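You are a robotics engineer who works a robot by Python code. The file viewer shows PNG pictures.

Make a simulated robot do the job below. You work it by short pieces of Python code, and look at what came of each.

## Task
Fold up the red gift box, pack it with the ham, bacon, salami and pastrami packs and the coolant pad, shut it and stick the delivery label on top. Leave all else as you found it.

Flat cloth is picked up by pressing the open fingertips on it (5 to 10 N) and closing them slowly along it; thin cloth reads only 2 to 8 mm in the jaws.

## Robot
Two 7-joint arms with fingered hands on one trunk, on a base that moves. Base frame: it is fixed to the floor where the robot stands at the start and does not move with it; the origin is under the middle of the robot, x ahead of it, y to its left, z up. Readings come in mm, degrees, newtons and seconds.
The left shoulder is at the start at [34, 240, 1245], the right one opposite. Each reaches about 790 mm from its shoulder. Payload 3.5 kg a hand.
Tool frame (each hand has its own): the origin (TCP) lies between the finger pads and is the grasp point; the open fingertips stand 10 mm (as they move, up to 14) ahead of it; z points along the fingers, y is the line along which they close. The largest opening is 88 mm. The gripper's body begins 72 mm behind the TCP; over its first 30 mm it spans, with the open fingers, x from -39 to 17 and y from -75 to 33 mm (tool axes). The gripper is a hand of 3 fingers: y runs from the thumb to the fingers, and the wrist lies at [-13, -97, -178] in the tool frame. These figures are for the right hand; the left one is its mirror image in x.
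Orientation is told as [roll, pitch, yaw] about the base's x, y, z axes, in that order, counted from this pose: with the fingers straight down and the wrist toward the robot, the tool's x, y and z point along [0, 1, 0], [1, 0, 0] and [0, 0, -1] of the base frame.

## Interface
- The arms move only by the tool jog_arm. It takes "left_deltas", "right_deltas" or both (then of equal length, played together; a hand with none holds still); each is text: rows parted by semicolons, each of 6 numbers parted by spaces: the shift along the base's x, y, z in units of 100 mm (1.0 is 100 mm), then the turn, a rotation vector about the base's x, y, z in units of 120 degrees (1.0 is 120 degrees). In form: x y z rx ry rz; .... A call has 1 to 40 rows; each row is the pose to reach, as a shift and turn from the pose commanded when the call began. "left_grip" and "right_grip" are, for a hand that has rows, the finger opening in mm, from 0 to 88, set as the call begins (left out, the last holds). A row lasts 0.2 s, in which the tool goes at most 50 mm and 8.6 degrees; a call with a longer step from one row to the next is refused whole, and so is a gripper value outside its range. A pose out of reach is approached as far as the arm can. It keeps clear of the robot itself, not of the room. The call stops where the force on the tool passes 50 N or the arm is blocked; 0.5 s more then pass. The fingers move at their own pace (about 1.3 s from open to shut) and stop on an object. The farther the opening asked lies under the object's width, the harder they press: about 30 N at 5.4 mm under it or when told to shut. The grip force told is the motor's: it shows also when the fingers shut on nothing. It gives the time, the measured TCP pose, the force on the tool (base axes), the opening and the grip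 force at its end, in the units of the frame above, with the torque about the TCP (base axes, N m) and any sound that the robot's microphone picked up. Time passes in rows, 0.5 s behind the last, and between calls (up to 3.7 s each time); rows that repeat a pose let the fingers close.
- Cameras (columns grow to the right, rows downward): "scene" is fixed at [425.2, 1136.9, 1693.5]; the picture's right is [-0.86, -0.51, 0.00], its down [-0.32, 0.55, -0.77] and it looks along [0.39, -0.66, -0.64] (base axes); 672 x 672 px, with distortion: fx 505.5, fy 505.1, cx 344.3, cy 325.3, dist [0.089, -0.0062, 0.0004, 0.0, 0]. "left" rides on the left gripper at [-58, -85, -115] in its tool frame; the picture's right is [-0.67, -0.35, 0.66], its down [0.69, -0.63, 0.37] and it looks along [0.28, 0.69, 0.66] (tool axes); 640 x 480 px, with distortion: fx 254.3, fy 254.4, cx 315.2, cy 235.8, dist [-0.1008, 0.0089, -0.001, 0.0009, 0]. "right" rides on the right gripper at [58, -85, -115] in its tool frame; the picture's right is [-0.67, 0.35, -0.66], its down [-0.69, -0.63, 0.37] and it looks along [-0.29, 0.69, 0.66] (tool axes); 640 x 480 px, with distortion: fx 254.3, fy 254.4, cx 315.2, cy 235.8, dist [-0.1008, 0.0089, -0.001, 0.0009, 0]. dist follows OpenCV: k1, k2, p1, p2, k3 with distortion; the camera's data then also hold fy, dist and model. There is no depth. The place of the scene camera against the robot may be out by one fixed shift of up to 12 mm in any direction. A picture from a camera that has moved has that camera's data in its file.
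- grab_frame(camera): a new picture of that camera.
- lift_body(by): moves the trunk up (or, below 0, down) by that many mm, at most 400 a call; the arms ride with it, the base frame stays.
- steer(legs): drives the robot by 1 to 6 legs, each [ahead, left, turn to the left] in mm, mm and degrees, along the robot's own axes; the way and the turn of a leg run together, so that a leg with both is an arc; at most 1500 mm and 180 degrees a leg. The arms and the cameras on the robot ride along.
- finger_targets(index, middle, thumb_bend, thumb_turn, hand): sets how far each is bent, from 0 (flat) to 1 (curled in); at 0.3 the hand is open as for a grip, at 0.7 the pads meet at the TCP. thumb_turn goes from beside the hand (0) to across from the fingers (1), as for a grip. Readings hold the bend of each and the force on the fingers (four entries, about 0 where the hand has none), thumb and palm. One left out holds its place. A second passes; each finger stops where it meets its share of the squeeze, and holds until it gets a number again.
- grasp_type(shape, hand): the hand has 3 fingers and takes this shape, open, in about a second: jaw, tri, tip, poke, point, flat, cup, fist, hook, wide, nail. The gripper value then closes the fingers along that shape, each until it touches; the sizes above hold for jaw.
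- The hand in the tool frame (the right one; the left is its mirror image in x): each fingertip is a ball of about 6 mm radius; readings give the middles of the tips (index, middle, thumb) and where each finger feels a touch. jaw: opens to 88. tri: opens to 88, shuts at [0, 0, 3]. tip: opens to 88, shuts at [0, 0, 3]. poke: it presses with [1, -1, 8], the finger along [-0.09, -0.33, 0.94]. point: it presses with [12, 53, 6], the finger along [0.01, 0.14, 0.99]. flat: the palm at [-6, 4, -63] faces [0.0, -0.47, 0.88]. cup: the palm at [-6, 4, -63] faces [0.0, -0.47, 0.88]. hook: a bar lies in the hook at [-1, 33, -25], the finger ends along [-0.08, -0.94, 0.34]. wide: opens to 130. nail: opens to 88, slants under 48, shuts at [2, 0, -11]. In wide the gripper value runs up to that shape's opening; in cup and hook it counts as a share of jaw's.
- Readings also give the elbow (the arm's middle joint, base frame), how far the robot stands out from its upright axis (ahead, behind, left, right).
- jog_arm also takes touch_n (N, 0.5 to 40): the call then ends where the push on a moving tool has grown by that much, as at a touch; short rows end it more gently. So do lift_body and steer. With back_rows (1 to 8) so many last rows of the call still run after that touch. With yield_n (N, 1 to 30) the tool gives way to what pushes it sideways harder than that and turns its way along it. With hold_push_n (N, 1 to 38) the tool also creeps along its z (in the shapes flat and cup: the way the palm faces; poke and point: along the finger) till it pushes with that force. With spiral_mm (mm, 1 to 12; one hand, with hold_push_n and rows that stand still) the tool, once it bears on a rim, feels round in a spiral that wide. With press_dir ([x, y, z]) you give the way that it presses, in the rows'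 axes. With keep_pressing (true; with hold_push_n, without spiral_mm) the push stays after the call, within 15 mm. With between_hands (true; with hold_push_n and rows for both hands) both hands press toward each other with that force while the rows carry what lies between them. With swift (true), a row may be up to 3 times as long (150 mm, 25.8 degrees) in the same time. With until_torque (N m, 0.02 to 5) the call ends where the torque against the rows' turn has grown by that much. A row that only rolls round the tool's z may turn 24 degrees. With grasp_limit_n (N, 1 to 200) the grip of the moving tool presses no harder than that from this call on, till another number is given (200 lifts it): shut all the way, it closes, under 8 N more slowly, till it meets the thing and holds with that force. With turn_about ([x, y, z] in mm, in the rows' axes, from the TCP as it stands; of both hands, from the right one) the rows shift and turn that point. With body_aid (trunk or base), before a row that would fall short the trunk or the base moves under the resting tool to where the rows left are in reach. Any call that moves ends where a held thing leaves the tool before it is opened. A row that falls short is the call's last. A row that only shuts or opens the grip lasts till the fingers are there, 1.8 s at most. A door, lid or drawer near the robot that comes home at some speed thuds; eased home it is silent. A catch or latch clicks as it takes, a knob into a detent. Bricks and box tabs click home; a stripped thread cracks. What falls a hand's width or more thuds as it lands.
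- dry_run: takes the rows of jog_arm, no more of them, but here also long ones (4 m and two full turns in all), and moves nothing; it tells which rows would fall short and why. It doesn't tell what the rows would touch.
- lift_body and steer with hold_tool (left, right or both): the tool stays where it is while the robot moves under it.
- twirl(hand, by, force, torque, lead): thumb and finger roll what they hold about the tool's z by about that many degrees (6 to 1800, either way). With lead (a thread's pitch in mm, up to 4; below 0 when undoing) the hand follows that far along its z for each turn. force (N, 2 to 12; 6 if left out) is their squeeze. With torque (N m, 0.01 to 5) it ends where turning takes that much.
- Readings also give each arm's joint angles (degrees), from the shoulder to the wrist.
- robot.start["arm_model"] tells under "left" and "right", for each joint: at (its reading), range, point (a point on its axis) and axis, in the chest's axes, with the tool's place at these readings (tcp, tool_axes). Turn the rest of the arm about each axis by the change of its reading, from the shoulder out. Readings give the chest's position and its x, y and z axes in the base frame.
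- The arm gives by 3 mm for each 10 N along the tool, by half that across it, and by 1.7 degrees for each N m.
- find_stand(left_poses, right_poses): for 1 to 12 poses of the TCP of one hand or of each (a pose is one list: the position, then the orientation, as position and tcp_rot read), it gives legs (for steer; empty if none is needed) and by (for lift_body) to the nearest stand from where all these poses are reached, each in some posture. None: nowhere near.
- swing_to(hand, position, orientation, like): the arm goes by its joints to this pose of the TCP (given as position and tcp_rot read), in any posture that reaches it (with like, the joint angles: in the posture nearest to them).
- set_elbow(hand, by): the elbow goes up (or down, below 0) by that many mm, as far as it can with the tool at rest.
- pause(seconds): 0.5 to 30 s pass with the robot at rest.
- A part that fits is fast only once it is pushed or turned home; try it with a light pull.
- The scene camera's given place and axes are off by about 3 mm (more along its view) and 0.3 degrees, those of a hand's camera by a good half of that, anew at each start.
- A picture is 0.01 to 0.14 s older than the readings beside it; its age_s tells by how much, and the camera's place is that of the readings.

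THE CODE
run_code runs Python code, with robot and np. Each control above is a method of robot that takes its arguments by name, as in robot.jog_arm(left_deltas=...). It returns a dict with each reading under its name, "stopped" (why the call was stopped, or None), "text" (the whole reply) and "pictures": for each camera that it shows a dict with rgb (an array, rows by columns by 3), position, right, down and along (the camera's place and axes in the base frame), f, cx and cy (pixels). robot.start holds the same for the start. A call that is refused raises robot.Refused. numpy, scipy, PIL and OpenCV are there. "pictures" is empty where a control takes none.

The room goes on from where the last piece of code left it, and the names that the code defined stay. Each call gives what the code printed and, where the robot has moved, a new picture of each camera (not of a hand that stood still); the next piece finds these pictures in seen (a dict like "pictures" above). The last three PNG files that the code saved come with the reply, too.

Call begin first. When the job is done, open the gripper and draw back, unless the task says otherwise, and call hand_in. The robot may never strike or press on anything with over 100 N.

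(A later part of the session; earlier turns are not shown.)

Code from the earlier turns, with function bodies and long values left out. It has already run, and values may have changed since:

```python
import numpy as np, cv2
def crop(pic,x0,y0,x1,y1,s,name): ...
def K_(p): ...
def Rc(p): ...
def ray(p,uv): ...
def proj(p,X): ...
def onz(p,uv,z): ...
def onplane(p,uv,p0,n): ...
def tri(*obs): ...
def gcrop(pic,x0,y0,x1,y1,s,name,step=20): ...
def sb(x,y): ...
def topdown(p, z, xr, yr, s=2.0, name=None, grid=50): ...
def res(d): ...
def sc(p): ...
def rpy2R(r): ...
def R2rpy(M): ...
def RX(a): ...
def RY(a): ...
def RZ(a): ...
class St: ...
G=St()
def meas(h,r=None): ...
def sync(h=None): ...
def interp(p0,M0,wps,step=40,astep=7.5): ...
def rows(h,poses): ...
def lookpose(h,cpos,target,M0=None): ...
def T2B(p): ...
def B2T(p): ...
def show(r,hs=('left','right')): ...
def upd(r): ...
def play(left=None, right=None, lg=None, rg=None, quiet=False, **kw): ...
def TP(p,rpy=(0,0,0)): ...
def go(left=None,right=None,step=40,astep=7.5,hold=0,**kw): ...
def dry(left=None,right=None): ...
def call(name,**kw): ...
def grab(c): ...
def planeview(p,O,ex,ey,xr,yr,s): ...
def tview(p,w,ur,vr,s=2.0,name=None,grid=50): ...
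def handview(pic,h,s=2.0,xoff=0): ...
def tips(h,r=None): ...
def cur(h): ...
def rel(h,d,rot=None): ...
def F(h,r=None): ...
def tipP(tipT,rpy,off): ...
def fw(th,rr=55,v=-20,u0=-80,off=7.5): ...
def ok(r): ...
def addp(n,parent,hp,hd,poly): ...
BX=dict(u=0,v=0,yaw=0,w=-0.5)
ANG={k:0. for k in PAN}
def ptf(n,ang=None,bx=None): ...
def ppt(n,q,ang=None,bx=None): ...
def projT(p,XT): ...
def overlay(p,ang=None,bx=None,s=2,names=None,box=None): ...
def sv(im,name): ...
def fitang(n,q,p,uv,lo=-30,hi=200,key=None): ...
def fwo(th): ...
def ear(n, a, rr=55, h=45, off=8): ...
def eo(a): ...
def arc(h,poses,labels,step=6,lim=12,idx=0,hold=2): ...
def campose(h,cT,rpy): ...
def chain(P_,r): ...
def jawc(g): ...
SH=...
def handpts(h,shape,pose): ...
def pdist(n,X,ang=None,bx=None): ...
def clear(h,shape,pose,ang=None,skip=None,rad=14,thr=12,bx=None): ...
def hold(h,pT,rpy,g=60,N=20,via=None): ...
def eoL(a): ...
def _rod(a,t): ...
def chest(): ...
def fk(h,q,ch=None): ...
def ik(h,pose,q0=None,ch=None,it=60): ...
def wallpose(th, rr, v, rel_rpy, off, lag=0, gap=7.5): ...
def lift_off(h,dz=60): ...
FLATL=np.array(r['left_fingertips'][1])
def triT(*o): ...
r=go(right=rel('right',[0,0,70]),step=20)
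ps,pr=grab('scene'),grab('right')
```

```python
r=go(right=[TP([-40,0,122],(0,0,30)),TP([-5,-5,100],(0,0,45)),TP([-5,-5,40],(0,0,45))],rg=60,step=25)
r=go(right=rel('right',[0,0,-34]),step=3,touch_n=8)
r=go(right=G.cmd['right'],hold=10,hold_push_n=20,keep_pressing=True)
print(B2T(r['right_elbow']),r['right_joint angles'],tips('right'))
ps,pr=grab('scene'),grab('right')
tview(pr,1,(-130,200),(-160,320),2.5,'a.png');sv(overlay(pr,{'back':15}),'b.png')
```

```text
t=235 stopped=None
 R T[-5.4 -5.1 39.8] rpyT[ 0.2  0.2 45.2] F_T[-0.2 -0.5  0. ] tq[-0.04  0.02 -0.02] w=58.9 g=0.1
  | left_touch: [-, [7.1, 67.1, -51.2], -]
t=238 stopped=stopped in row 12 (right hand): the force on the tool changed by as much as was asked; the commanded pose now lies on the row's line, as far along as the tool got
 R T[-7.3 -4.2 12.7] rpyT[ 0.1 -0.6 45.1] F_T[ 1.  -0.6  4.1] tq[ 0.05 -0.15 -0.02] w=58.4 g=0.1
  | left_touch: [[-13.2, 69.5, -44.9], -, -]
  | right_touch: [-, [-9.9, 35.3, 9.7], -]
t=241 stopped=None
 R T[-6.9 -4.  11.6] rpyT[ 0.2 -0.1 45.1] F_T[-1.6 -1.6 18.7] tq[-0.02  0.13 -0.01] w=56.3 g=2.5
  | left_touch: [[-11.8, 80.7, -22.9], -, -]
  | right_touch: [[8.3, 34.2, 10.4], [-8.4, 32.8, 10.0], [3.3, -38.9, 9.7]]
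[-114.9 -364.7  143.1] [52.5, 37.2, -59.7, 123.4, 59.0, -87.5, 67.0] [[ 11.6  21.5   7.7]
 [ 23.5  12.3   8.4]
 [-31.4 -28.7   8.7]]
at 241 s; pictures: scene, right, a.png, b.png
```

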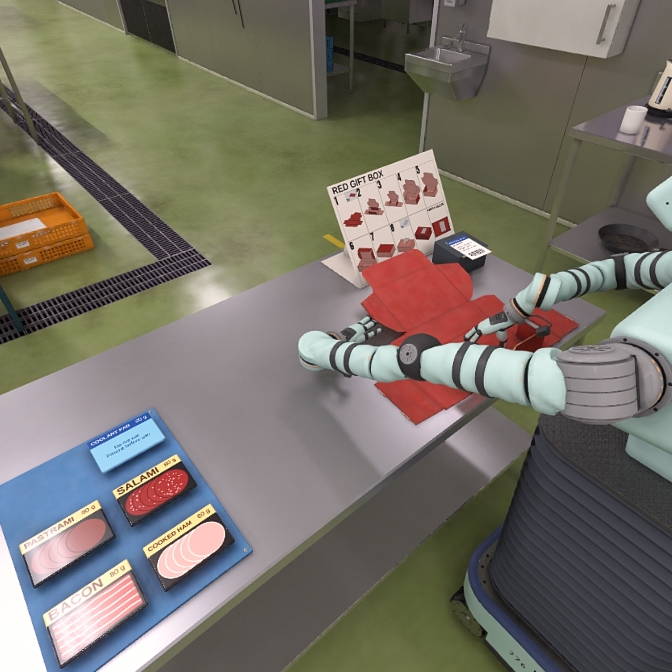

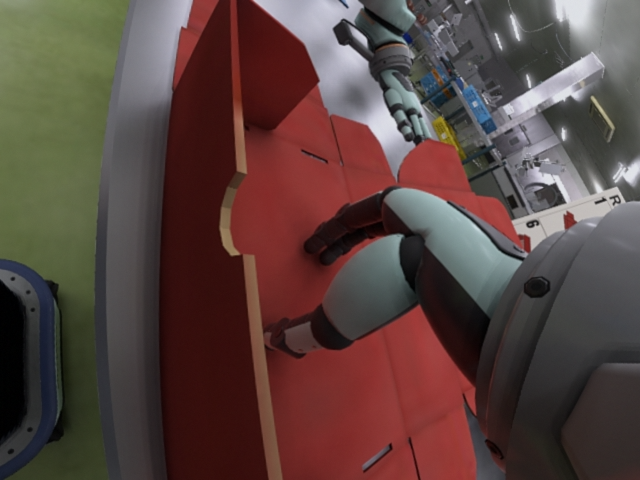

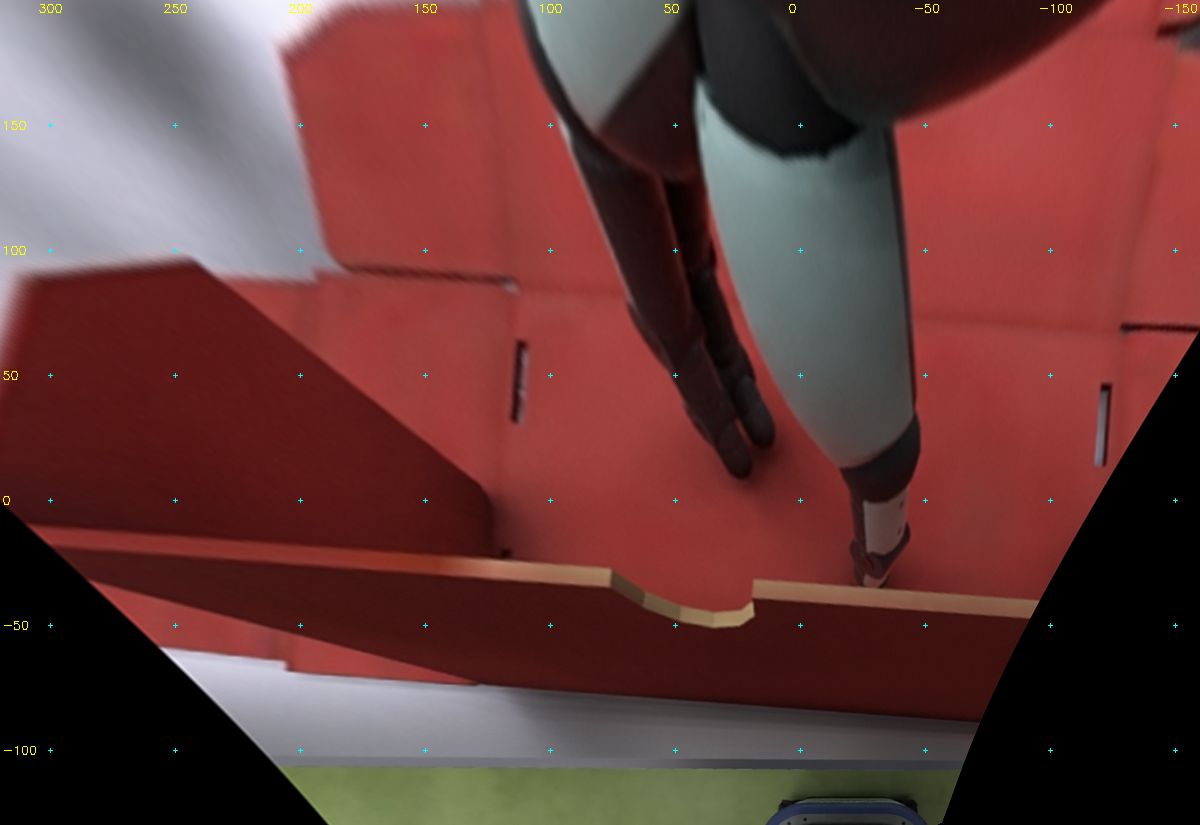

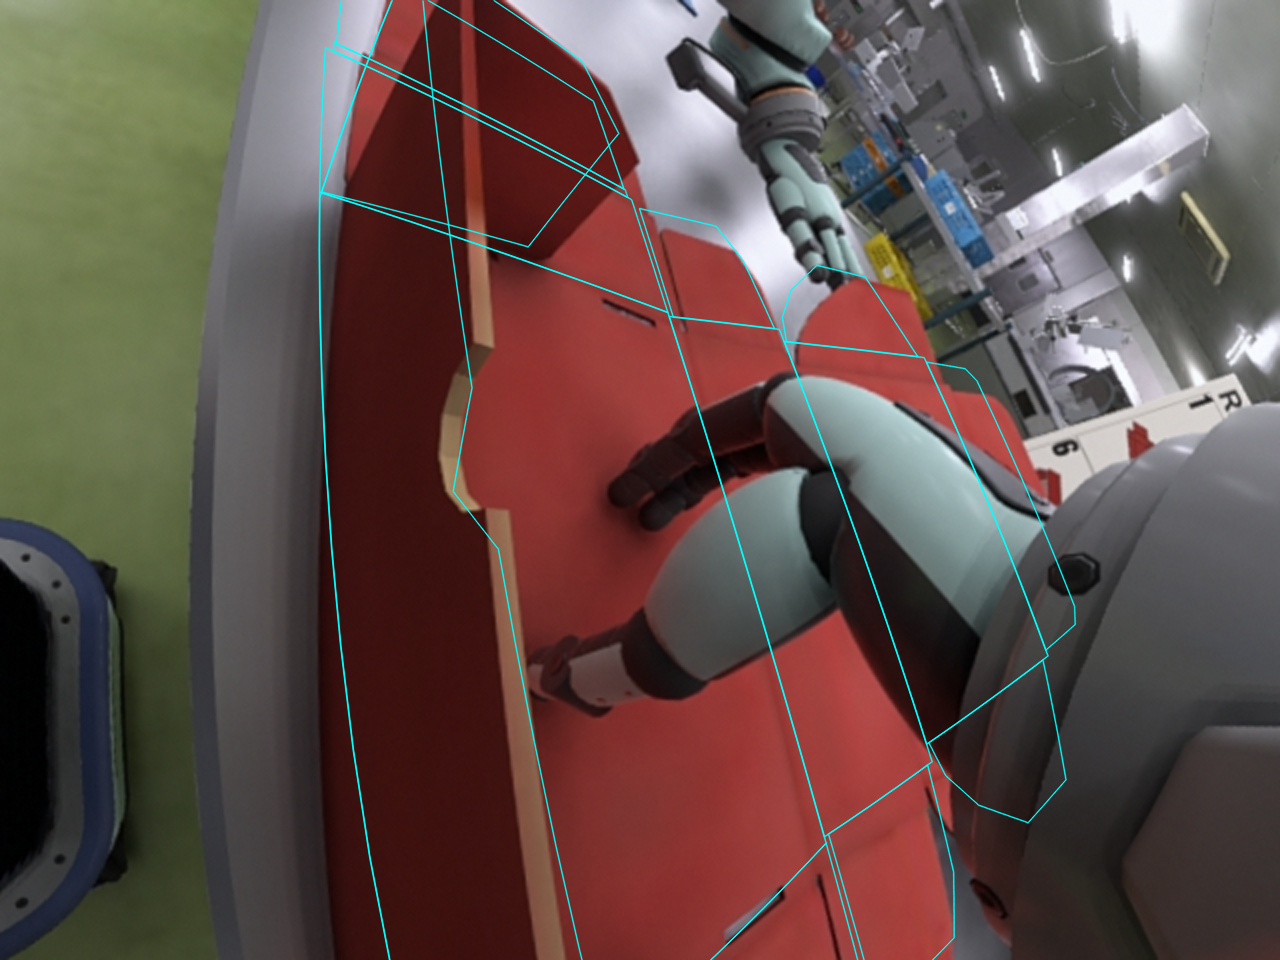

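```python
BX.update(u=-2.2,v=-1,yaw=-4.1)
SH['flatT']=SH['flat'][:4]+SH['point'][-3:]
IDXL=np.array([-10.9,81.2,-20.9])
def flex(th,th0=0): return float(np.clip((th-th0)/30,0,1)*13)
def lidtip(th,v,th0=0,ul=240):
    return ppt('lid',[ul,v,-7.5],{'back':th,'lid':flex(th,th0)})
def s1pose(th):
    v=np.interp(th,[10,30,80],[143,148,150]);roll=np.interp(th,[15,80],[0,25]);yaw=np.interp(th,[10,80],[-76,-86])
    return tipP(lidtip(th,v),RZ(BX['yaw'])@RY(-roll)@rpy2R((0,np.interp(th,[10,30],[-32,-40]),yaw)),IDXL)
print(tips('left')[0],lidtip(14,143))
q=None
for th in (14,22,30,40,50,60,70,80):
    ps=s1pose(th);q,e,el,wr=ik('left',ps,q);a={'back':th,'lid':flex(th),'dustL':8}
    print(th,'err %.0f'%e,q,el,wr,clear('left','flatT',ps,a,thr=10),clear('right',56,meas('right'),a,thr=15).get('lid'))
```

```text
[228.6 127.7  39.5] [242.7 124.8  39.4]
14 err 32 [ 68.9  24.9 -26.8   6.8 149.7 -98.7 -80.3] [-69.1 315.3 180.8] [198.2 351.2  81.6] {'dustL': (6, (8, 49, -43)), 'table': (-13, (8, -20, -38))} None
22 err 24 [  69.7   26.1  -34.     6.8  161.7 -101.9  -81.7] [-67.2 321.1 187.7] [200.3 358.5  89.8] {'dustL': (7, (8, 52, -40)), 'table': (6, (8, -20, -38))} None
30 err 12 [  65.2   29.8  -29.4   18.5  160.4 -100.2  -80.4] [-63.  317.7 194.3] [202.9 367.   97. ] {'dustL': (9, (9, 55, -38))} None
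40 err 0 [ 62.7  32.9 -28.7  27.3 160.8 -99.9 -79.6] [-71.8 336.6 189.6] [203.  371.7 113.1] {'dustL': (9, (9, 55, -38))} None
50 err 0 [ 56.1  38.4 -27.8  44.8 159.2 -93.4 -78.6] [-96.5 371.7 175.2] [187.5 373.4 131.8] {'dustL': (9, (9, 55, -38))} None
60 err 0 [ 51.4  42.4 -26.3  56.8 158.2 -89.5 -79. ] [-116.9  395.9  168.2] [168.9 375.3 147.2] {'dustL': (9, (9, 55, -38))} None
70 err 0 [ 46.9  45.6 -24.4  66.5 157.3 -86.6 -80.2] [-136.4  415.2  163.2] [148.4 377.3 158.9] {'dustL': (9, (9, 55, -38))} None
80 err 0 [ 42.5  48.2 -22.2  74.9 156.5 -84.4 -82.1] [-156.4  431.2  158.5] [126.1 379.2 166.7] {'dustL': (9, (9, 77, -16))} None
at 241 s; pictures: none, as the robot has not moved
```

```python
def s1pose(th):
    v=np.interp(th,[10,30,80],[142,145,150]);roll=np.interp(th,[15,80],[0,25]);yaw=np.interp(th,[20,80],[-72,-86])
    return tipP(lidtip(th,v,ul=np.interp(th,[14,40],[228,240])),RZ(BX['yaw'])@RY(-roll)@rpy2R((0,np.interp(th,[10,30],[-32,-38]),yaw)),IDXL)
A=(18,25,32,38)
good=arc('left',[s1pose(t) for t in A],A)
if good:
    r=upd(robot.finger_targets(thumb_bend=0.98,thumb_turn=0.6,hand='left'))
    r=go(left=G.cmd['left'],hold=3,quiet=True);print(r['left_fingertips'],r.get('left_touch'))
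pr=grab('right');sv(overlay(pr,{'back':38,'lid':13}),'b.png')
```

```text
18 tip [226.4 125.4  50.4] F [ 0.9  2.  -2.2] touch [[-14.1, 85.5, -29.3], None, None]  
25 tip [221.4 125.6  69.8] F [ 0.1  0.4 -2.6] touch [[-13.4, 83.3, -26.0], None, None]  
32 tip [210.5 128.7  94.1] F [ 0.9  0.7 -2.6] touch [[-14.1, 85.6, -30.4], None, None]  
38 tip [204.4 128.2 105.7] F [ 1.2  0.8 -1.4] touch [[-13.1, 84.7, -26.2], None, None]  
[[-8.7, 80.7, -20.8], [9.2, 89.0, -16.7], [-29.1, 31.4, -32.9]] [[-13.1, 84.7, -26.0], None, None]
at 250 s; pictures: scene, left, b.png
```

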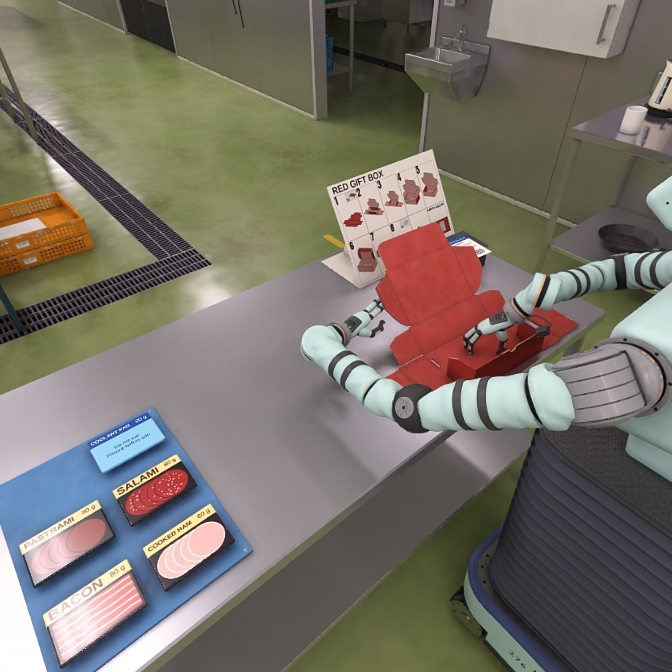

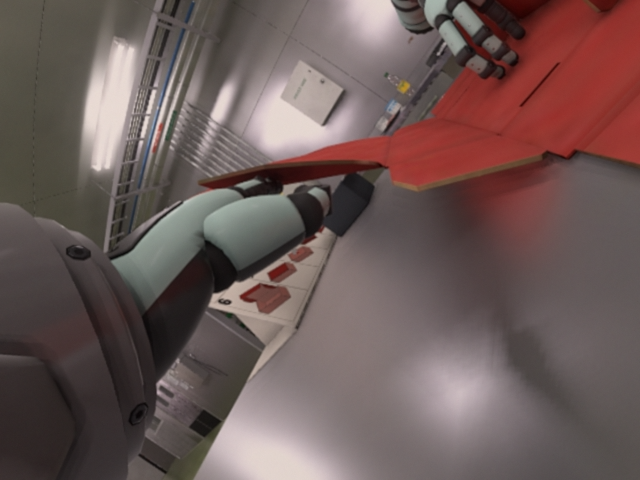

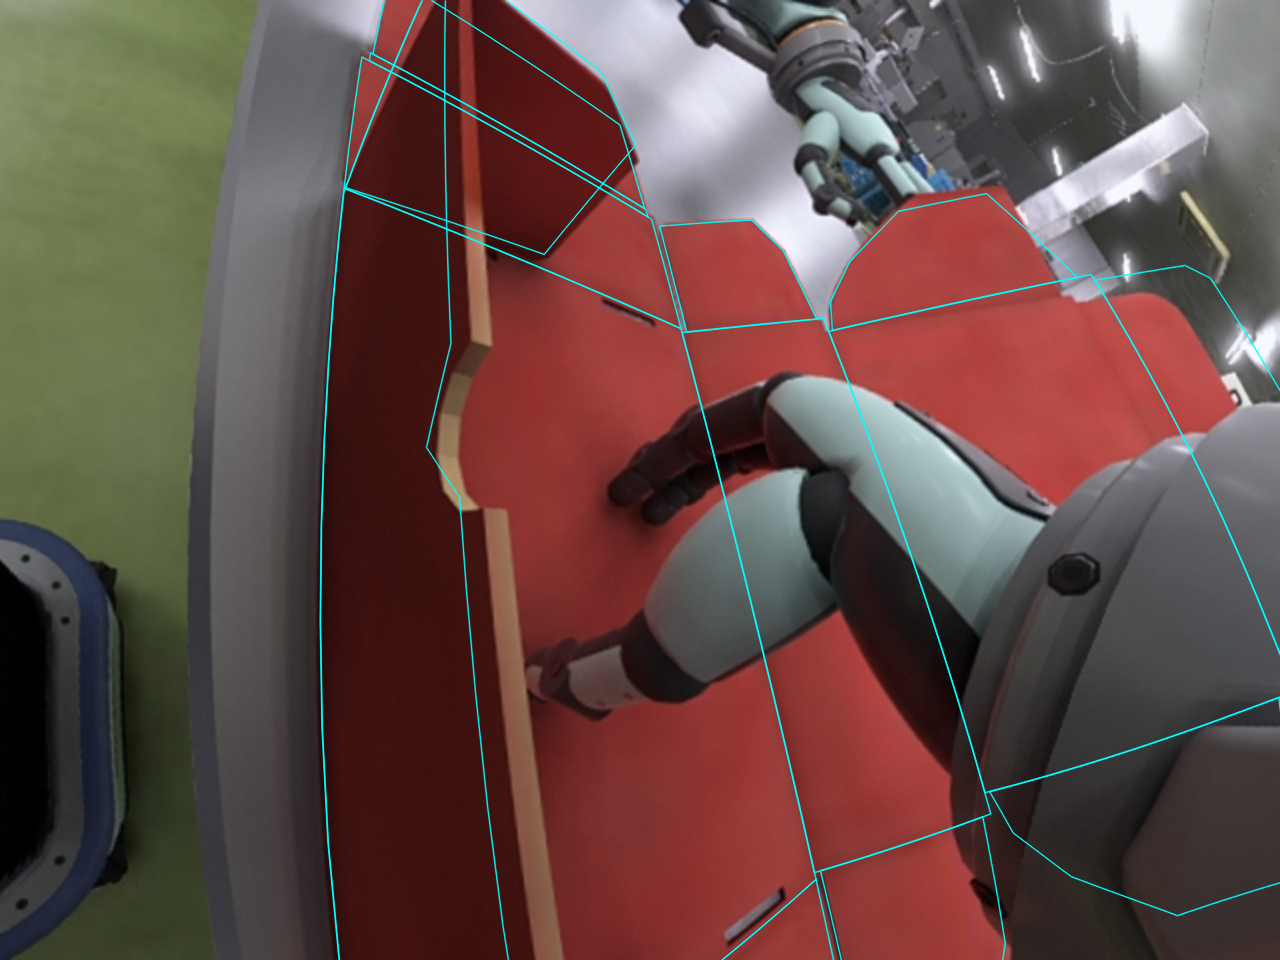

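```python
def flex(th,th0=0): return float(np.clip((th-th0)/30,0,1)*9)
print(clear('right',56,meas('right'),{'back':88,'lid':12},thr=40))
A=(48,58,68,78,86)
good=arc('left',[s1pose(t) for t in A],A)
pr=grab('right');sv(overlay(pr,{'back':86,'lid':9,'dustL':5}),'a.png')
if good:
    r=go(left=[s1pose(t) for t in (75,65,55,45,36)],step=10,hold=3)
pr=grab('right');sv(overlay(pr,{'back':50,'lid':0}),'b.png')
```

```text
{'base': (1, (0, -34, 1)), 'front': (37, (-13, -58, -122)), 'table': (4, (0, -34, 1))}
48 tip [189.5 130.5 120.3] F [ 1.6 -0.1 -1.8] touch [[-13.7, 82.9, -24.4], None, None]  
58 tip [166.2 132.8 137. ] F [ 1.3  0.2 -1.5] touch [[-14.1, 84.9, -23.0], None, None]  
68 tip [143.7 135.5 148.8] F [ 1.4  0.3 -0.6] touch [[-13.5, 86.4, -20.9], None, None]  
78 tip [116.  140.5 157.2] F [ 1.6 -0.2 -0.8] touch [[-13.5, 86.7, -20.1], None, None]  
86 tip [ 93.  139.4 162.5] F [ 1.6  0.8 -0.7] touch [[-13.1, 87.2, -20.1], None, None]  
t=261 stopped=None
 L T[222.3 179.9  29.6] rpyT[ 10.2 -39.5 -86.3] F_T[-0.4 -0.1 -0.2] tq[ 0.01  0.01 -0.03] w=40.9 g=0.1
  | right_touch: [[8.3, 34.3, 10.1], [-8.5, 36.8, 9.0], [3.2, -38.8, 8.5]]
at 261 s; pictures: scene, left, a.png, b.png
```

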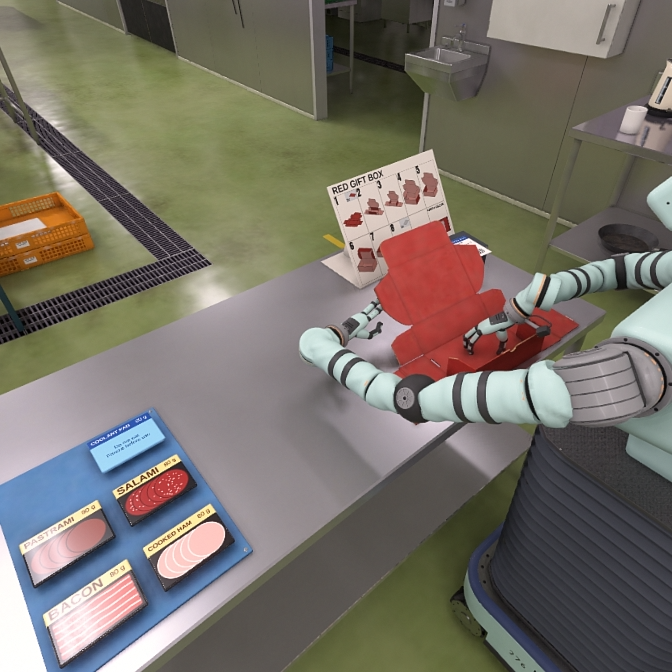

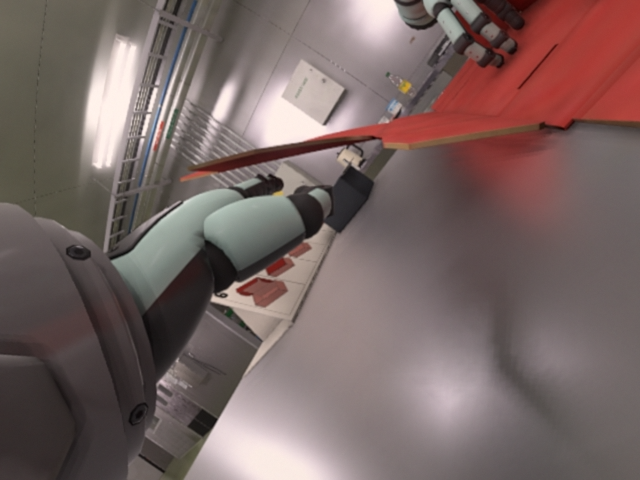

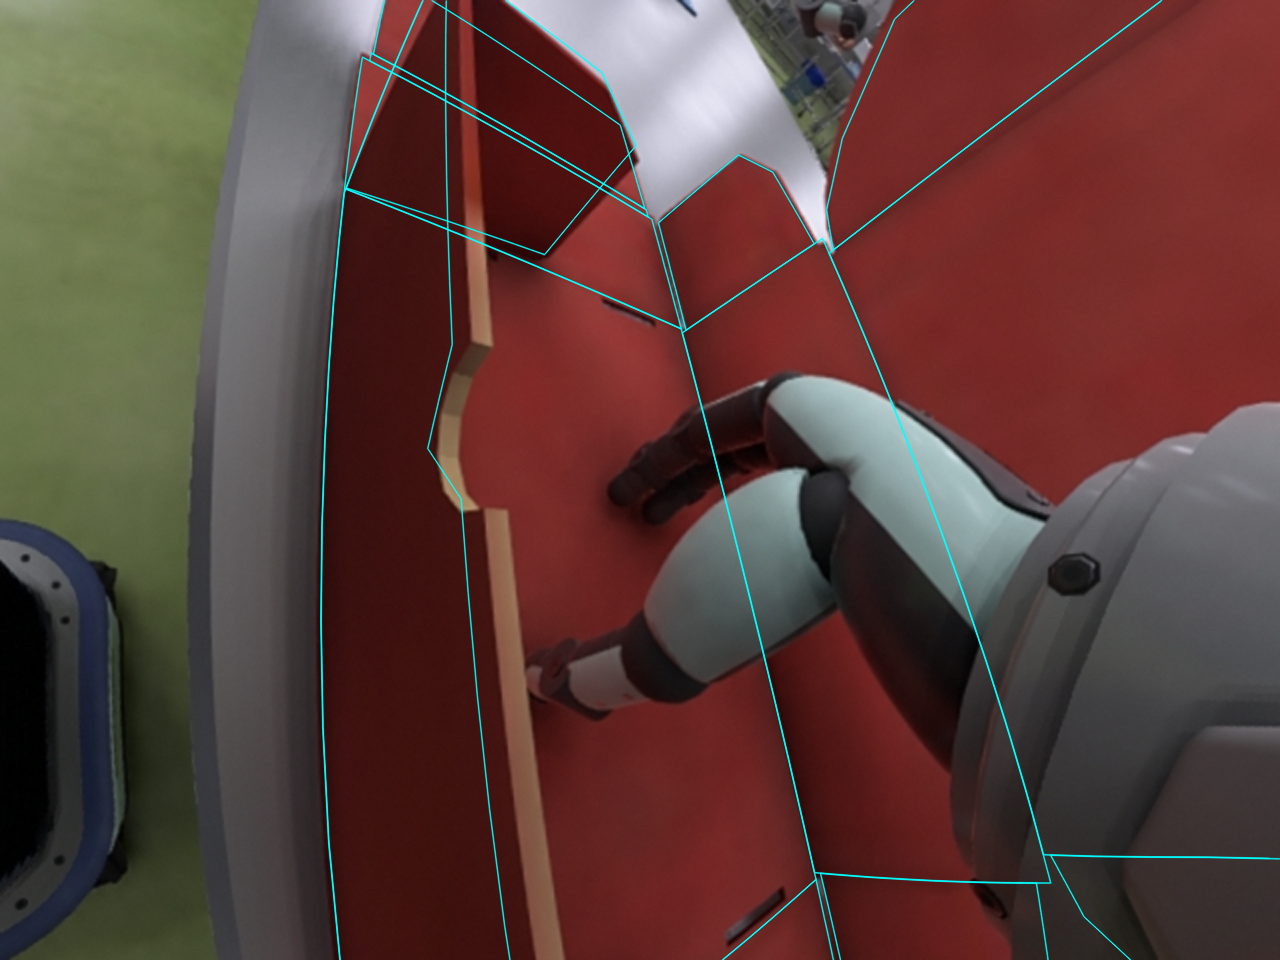

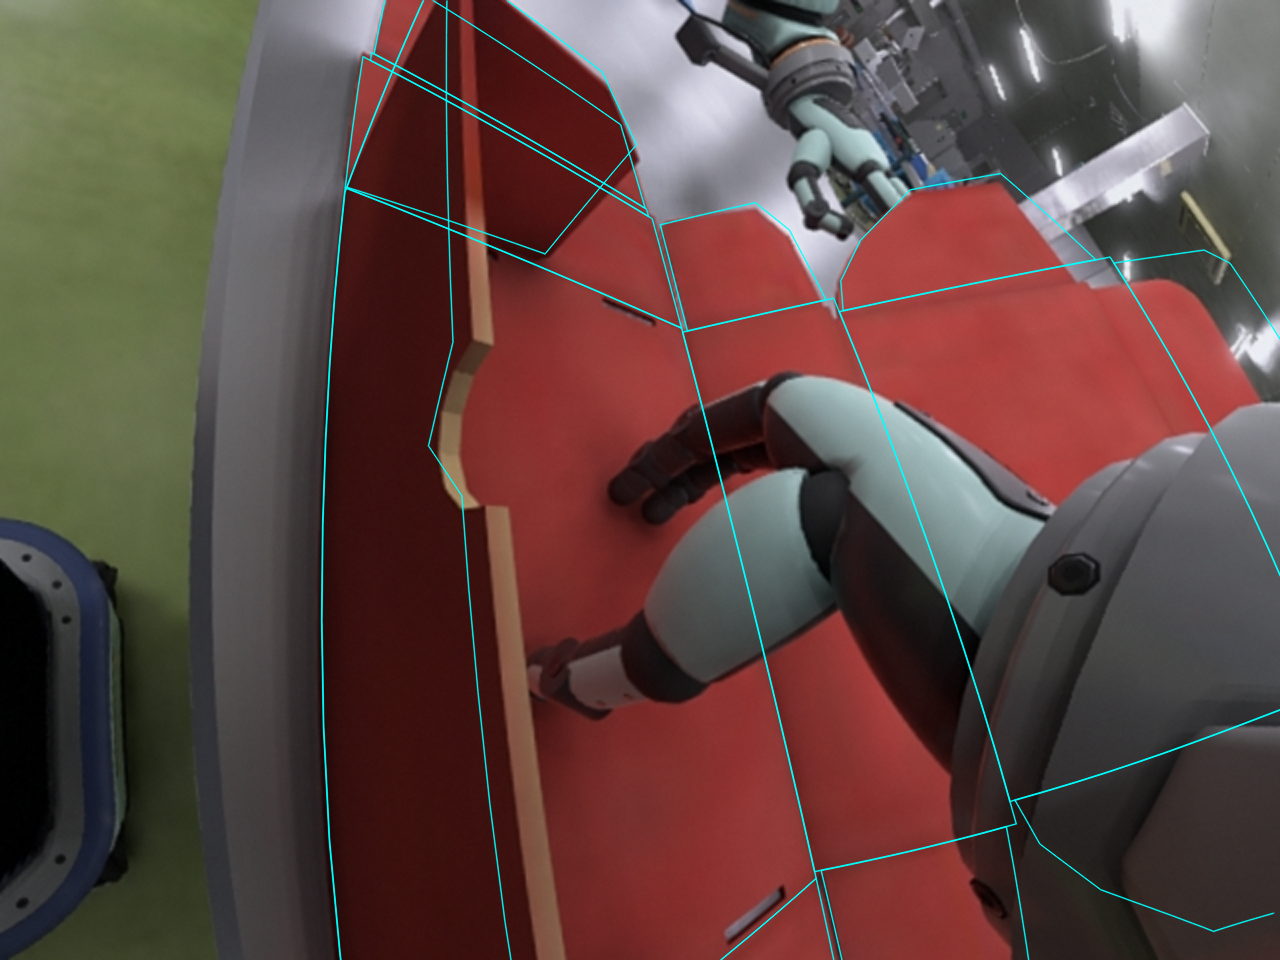

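```python
ANG.update(back=45,front=91)
def BP(q,rpy):  # pose in box coordinates
    return TP(ppt('base',[q[0],q[1],0])*[1,1,0]+[0,0,q[2]],RZ(BX['yaw'])@(rpy2R(rpy) if np.shape(rpy)==(3,) else rpy))
ph=BP([-5,-228,10],(0,0,85))
print(clear('right',66,ph,{'back':138,'lid':9},thr=30),ik('right',ph)[1:])
def s2pose(th):
    v=148;roll=np.interp(th,[36,80,136],[10,25,10]);yaw=np.interp(th,[36,80,136],[-76,-86,-92])
    tip=ppt('lid',[235,v,-7.5],{'back':th,'lid':float(np.clip((th-45)/35,0,1)*8)})
    return tipP(tip,RZ(BX['yaw'])@RY(-roll)@rpy2R((0,np.interp(th,[80,136],[-38,-25]),yaw)),IDXL)
q=None
for th in (40,60,80,100,115,125,136):
    ps=s2pose(th);q,e,el,wr=ik('left',ps,q);a={'back':th,'lid':8,'dustL':5}
    print(th,'err %.0f'%e,q,el,wr,clear('left','flatT',ps,a,thr=12))
print(ppt('tuck',[[383,95],[312,112]],{'back':136,'lid':8}),B2T(G.last['chest position']))
```

```text
{'ebR': (15, (-9, 43, -32)), 'sideR': (0, (-9, 39, 3)), 'spR': (6, (-9, 39, 3)), 'inR': (0, (0, -39, 1)), 'dustR': (24, (5, 18, -68)), 'table': (3, (-9, 39, 3))} (np.float64(0.03464108455827807), array([-222.2, -516.6,  275.9]), array([ -26.3, -325.7,  187.8]))
40 err 0 [ 58.6  28.9 -11.3  30.3 142.4 -97.9 -78.9] [-81.1 330.3 169.6] [195.2 369.9 101.1] {}
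60 err 0 [ 49.   34.3 -10.3  55.6 143.1 -95.7 -72.9] [-117.9  369.   143.7] [169.4 373.5 142.1] {'dustL': (10, (8, 52, -40))}
80 err 0 [ 40.6  38.5  -8.1  74.  144.  -94.7 -71.5] [-154.3  398.6  127.9] [129.3 376.4 168.6] {'dustL': (6, (9, 55, -38))}
100 err 0 [ 32.2  45.5  -8.5  90.6 142.1 -90.8 -61.5] [-195.9  435.6  127.7] [ 78.9 377.7 188.4] {'dustL': (5, (9, 77, -16))}
115 err 0 [ 26.4  49.7  -8.6  99.2 140.9 -89.4 -56.6] [-224.5  456.2  131.3] [ 45.4 377.3 190.6] {'dustL': (3, (9, 77, -16))}
125 err 0 [ 22.9  51.9  -9.  103.4 139.9 -88.9 -54.5] [-241.2  466.   133.7] [ 26.6 376.1 186.2] {'dustL': (2, (9, 77, -16))}
136 err 0 [ 19.7  53.5  -9.9 106.4 138.4 -88.8 -52.9] [-256.4  473.2  135.4] [ 10.1 373.9 176.5] {'dustL': (0, (9, 77, -16))}
[[-153.1  105.1  186. ]
 [ -94.5  117.9  144.3]] [-384.8    1.5  315.1]
at 261 s; pictures: none, as the robot has not moved
```

```python
lift_off('right',120)
def holdB(h,q,rpy,g=60,N=20,via=None):
    r=go(**{h:(via or [])+[BP([q[0],q[1],24],rpy)]},**{h[0]+'g':g},hold=2,quiet=True)
    if not ok(r): show(r,[h]);return False
    r=go(**{h:rel(h,[0,0,-22])},step=4,touch_n=3,quiet=True)
    if B2T(r[h+'_position'])[2]>15: print('early touch');show(r,[h]);return False
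    r=go(**{h:G.cmd[h]},hold=10,hold_push_n=N,keep_pressing=True);print(tips(h),B2T(r[h+'_elbow']));return True
good=holdB('right',(-5,-228),(0,0,85),g=66,N=24,via=[BP([-5,-228,130],(0,0,85))])
if good:
    A=(40,55,70,85,100,112,124,135)
    good=arc('left',[s2pose(t) for t in A],A,step=8,lim=6)
pr=grab('right');sv(overlay(pr,{'back':135,'lid':8,'dustL':5}),'a.png')
```

```text
t=270 stopped=None
 R T[ -21.  -226.9    9.8] rpyT[-0.2 -0.5 81.2] F_T[-1.9 -4.1 23.7] tq[ 0.61 -0.24  0.04] w=66.1 g=0.1
  | right_touch: [-, [-8.2, 38.0, 9.4], [3.0, -45.2, 8.4]]
[[ -19.6 -187.6    5.8]
 [  -6.2 -190.6    7. ]
 [ -26.9 -266.5    7.2]] [-253.9 -499.   183.8]
40 tip [208.5 130.   93.3] F [-0.   0.2  0.1] touch None  
55 tip [178.  133.6 124.7] F [ 0.2 -0.2 -0.7] touch [[-15.0, 84.1, -27.0], None, None]  
70 tip [138.5 135.  144.4] F [ 0.6  0.4 -0.5] touch [[-14.1, 84.2, -26.8], None, None]  
85 tip [ 97.1 139.9 153.5] F [ 1.2 -0.3 -0.4] touch [[-12.6, 88.0, -19.0], None, None]  
100 tip [ 57.6 142.8 151.7] F [1.2 0.7 0.2] touch [[-14.2, 85.6, -20.9], None, None]  
112 tip [ 24.  144.7 140.4] F [1.2 0.3 0.1] touch [[-13.8, 82.5, -19.9], None, None]  
124 tip [ -0.6 144.8 127.9] F [1.4 0.2 0.2] touch [[-14.0, 81.9, -19.9], None, None]  
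135 tip [-24.1 146.1 108.2] F [1.5 0.4 0.9] touch [[-12.9, 82.7, -19.5], None, None]
at 283 s; pictures: scene, right, left, a.png
```

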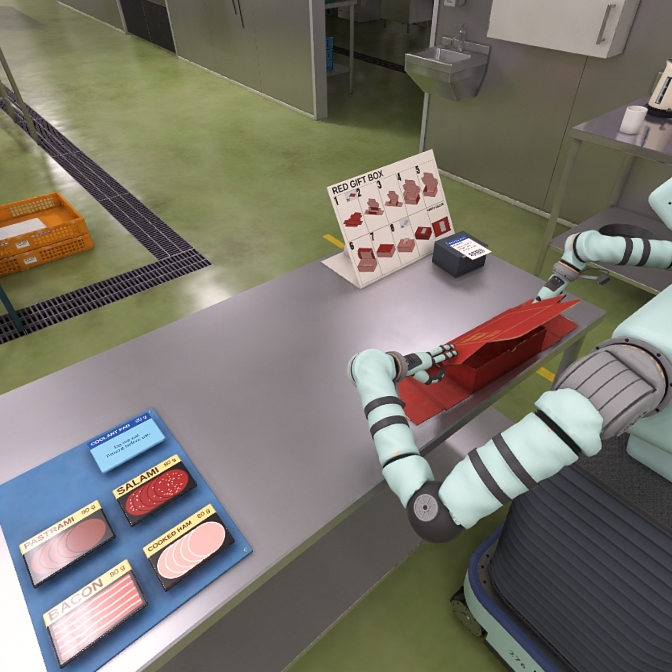

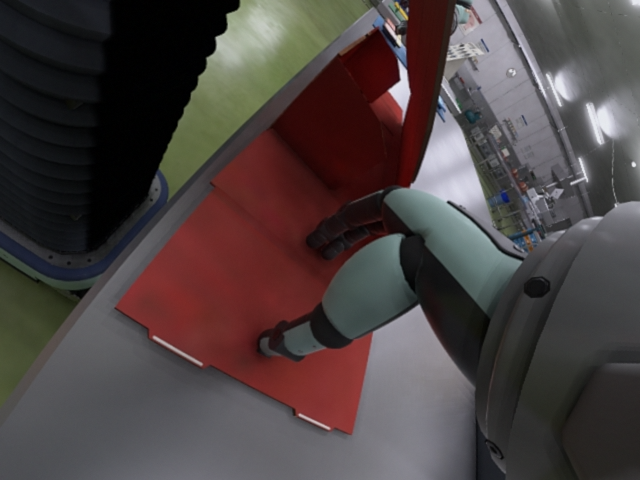

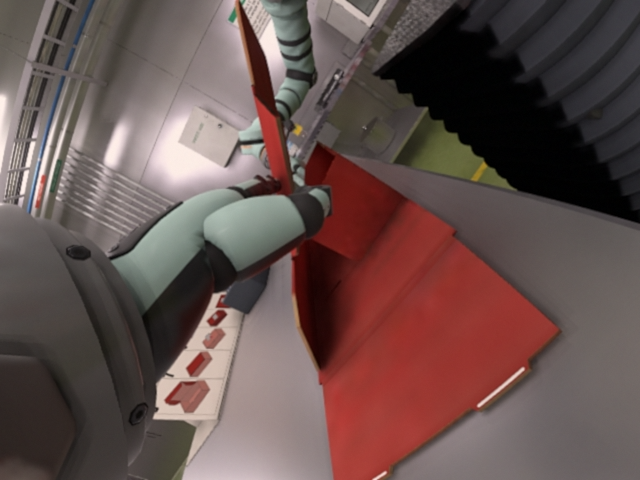

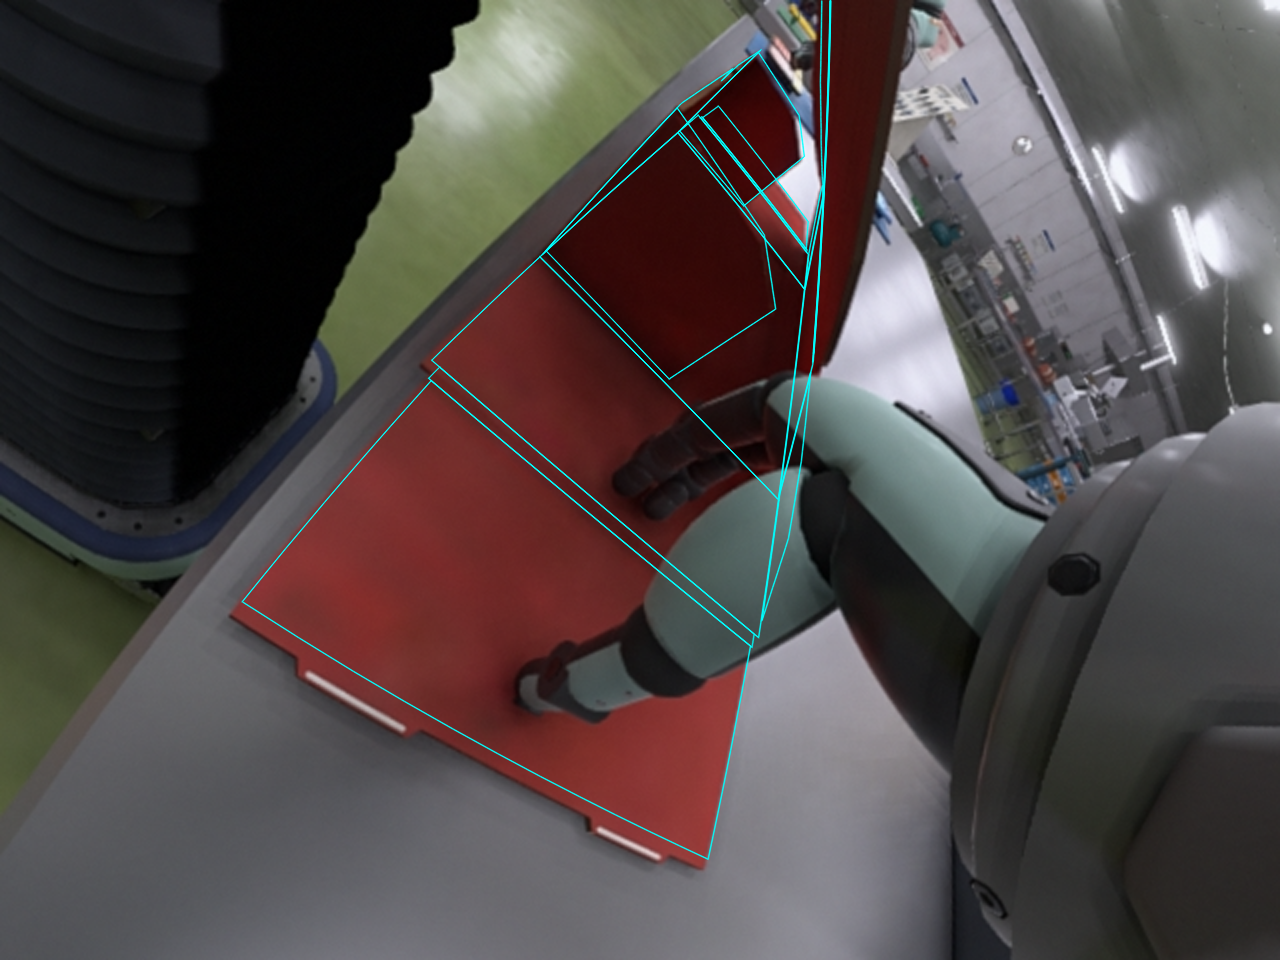

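```python
pl=grab('left');sv(overlay(pl,{'back':135,'lid':8,'dustL':5}),'a.png')
r=go(left=[s2pose(t) for t in (124,112,100,90,80,72)],step=10,hold=3)
pl=grab('left');ps=grab('scene')
sv(overlay(pl,{'back':90,'lid':0}),'b.png');sv(overlay(ps,{'back':90,'lid':0},s=4,box=(340,180,620,450)),'c.png')
```

```text
t=288 stopped=None
 L T[166.7 186.1  86.7] rpyT[  28.6  -36.6 -106.1] F_T[ 0.3 -0.1 -0.2] tq[ 0.01  0.03 -0.02] w=40.8 g=0.0
  | right_touch: [[9.2, 39.8, 9.6], [-7.7, 37.7, 9.0], [3.4, -42.4, 9.0]]
at 288 s; pictures: scene, left, a.png, b.png, c.png
```

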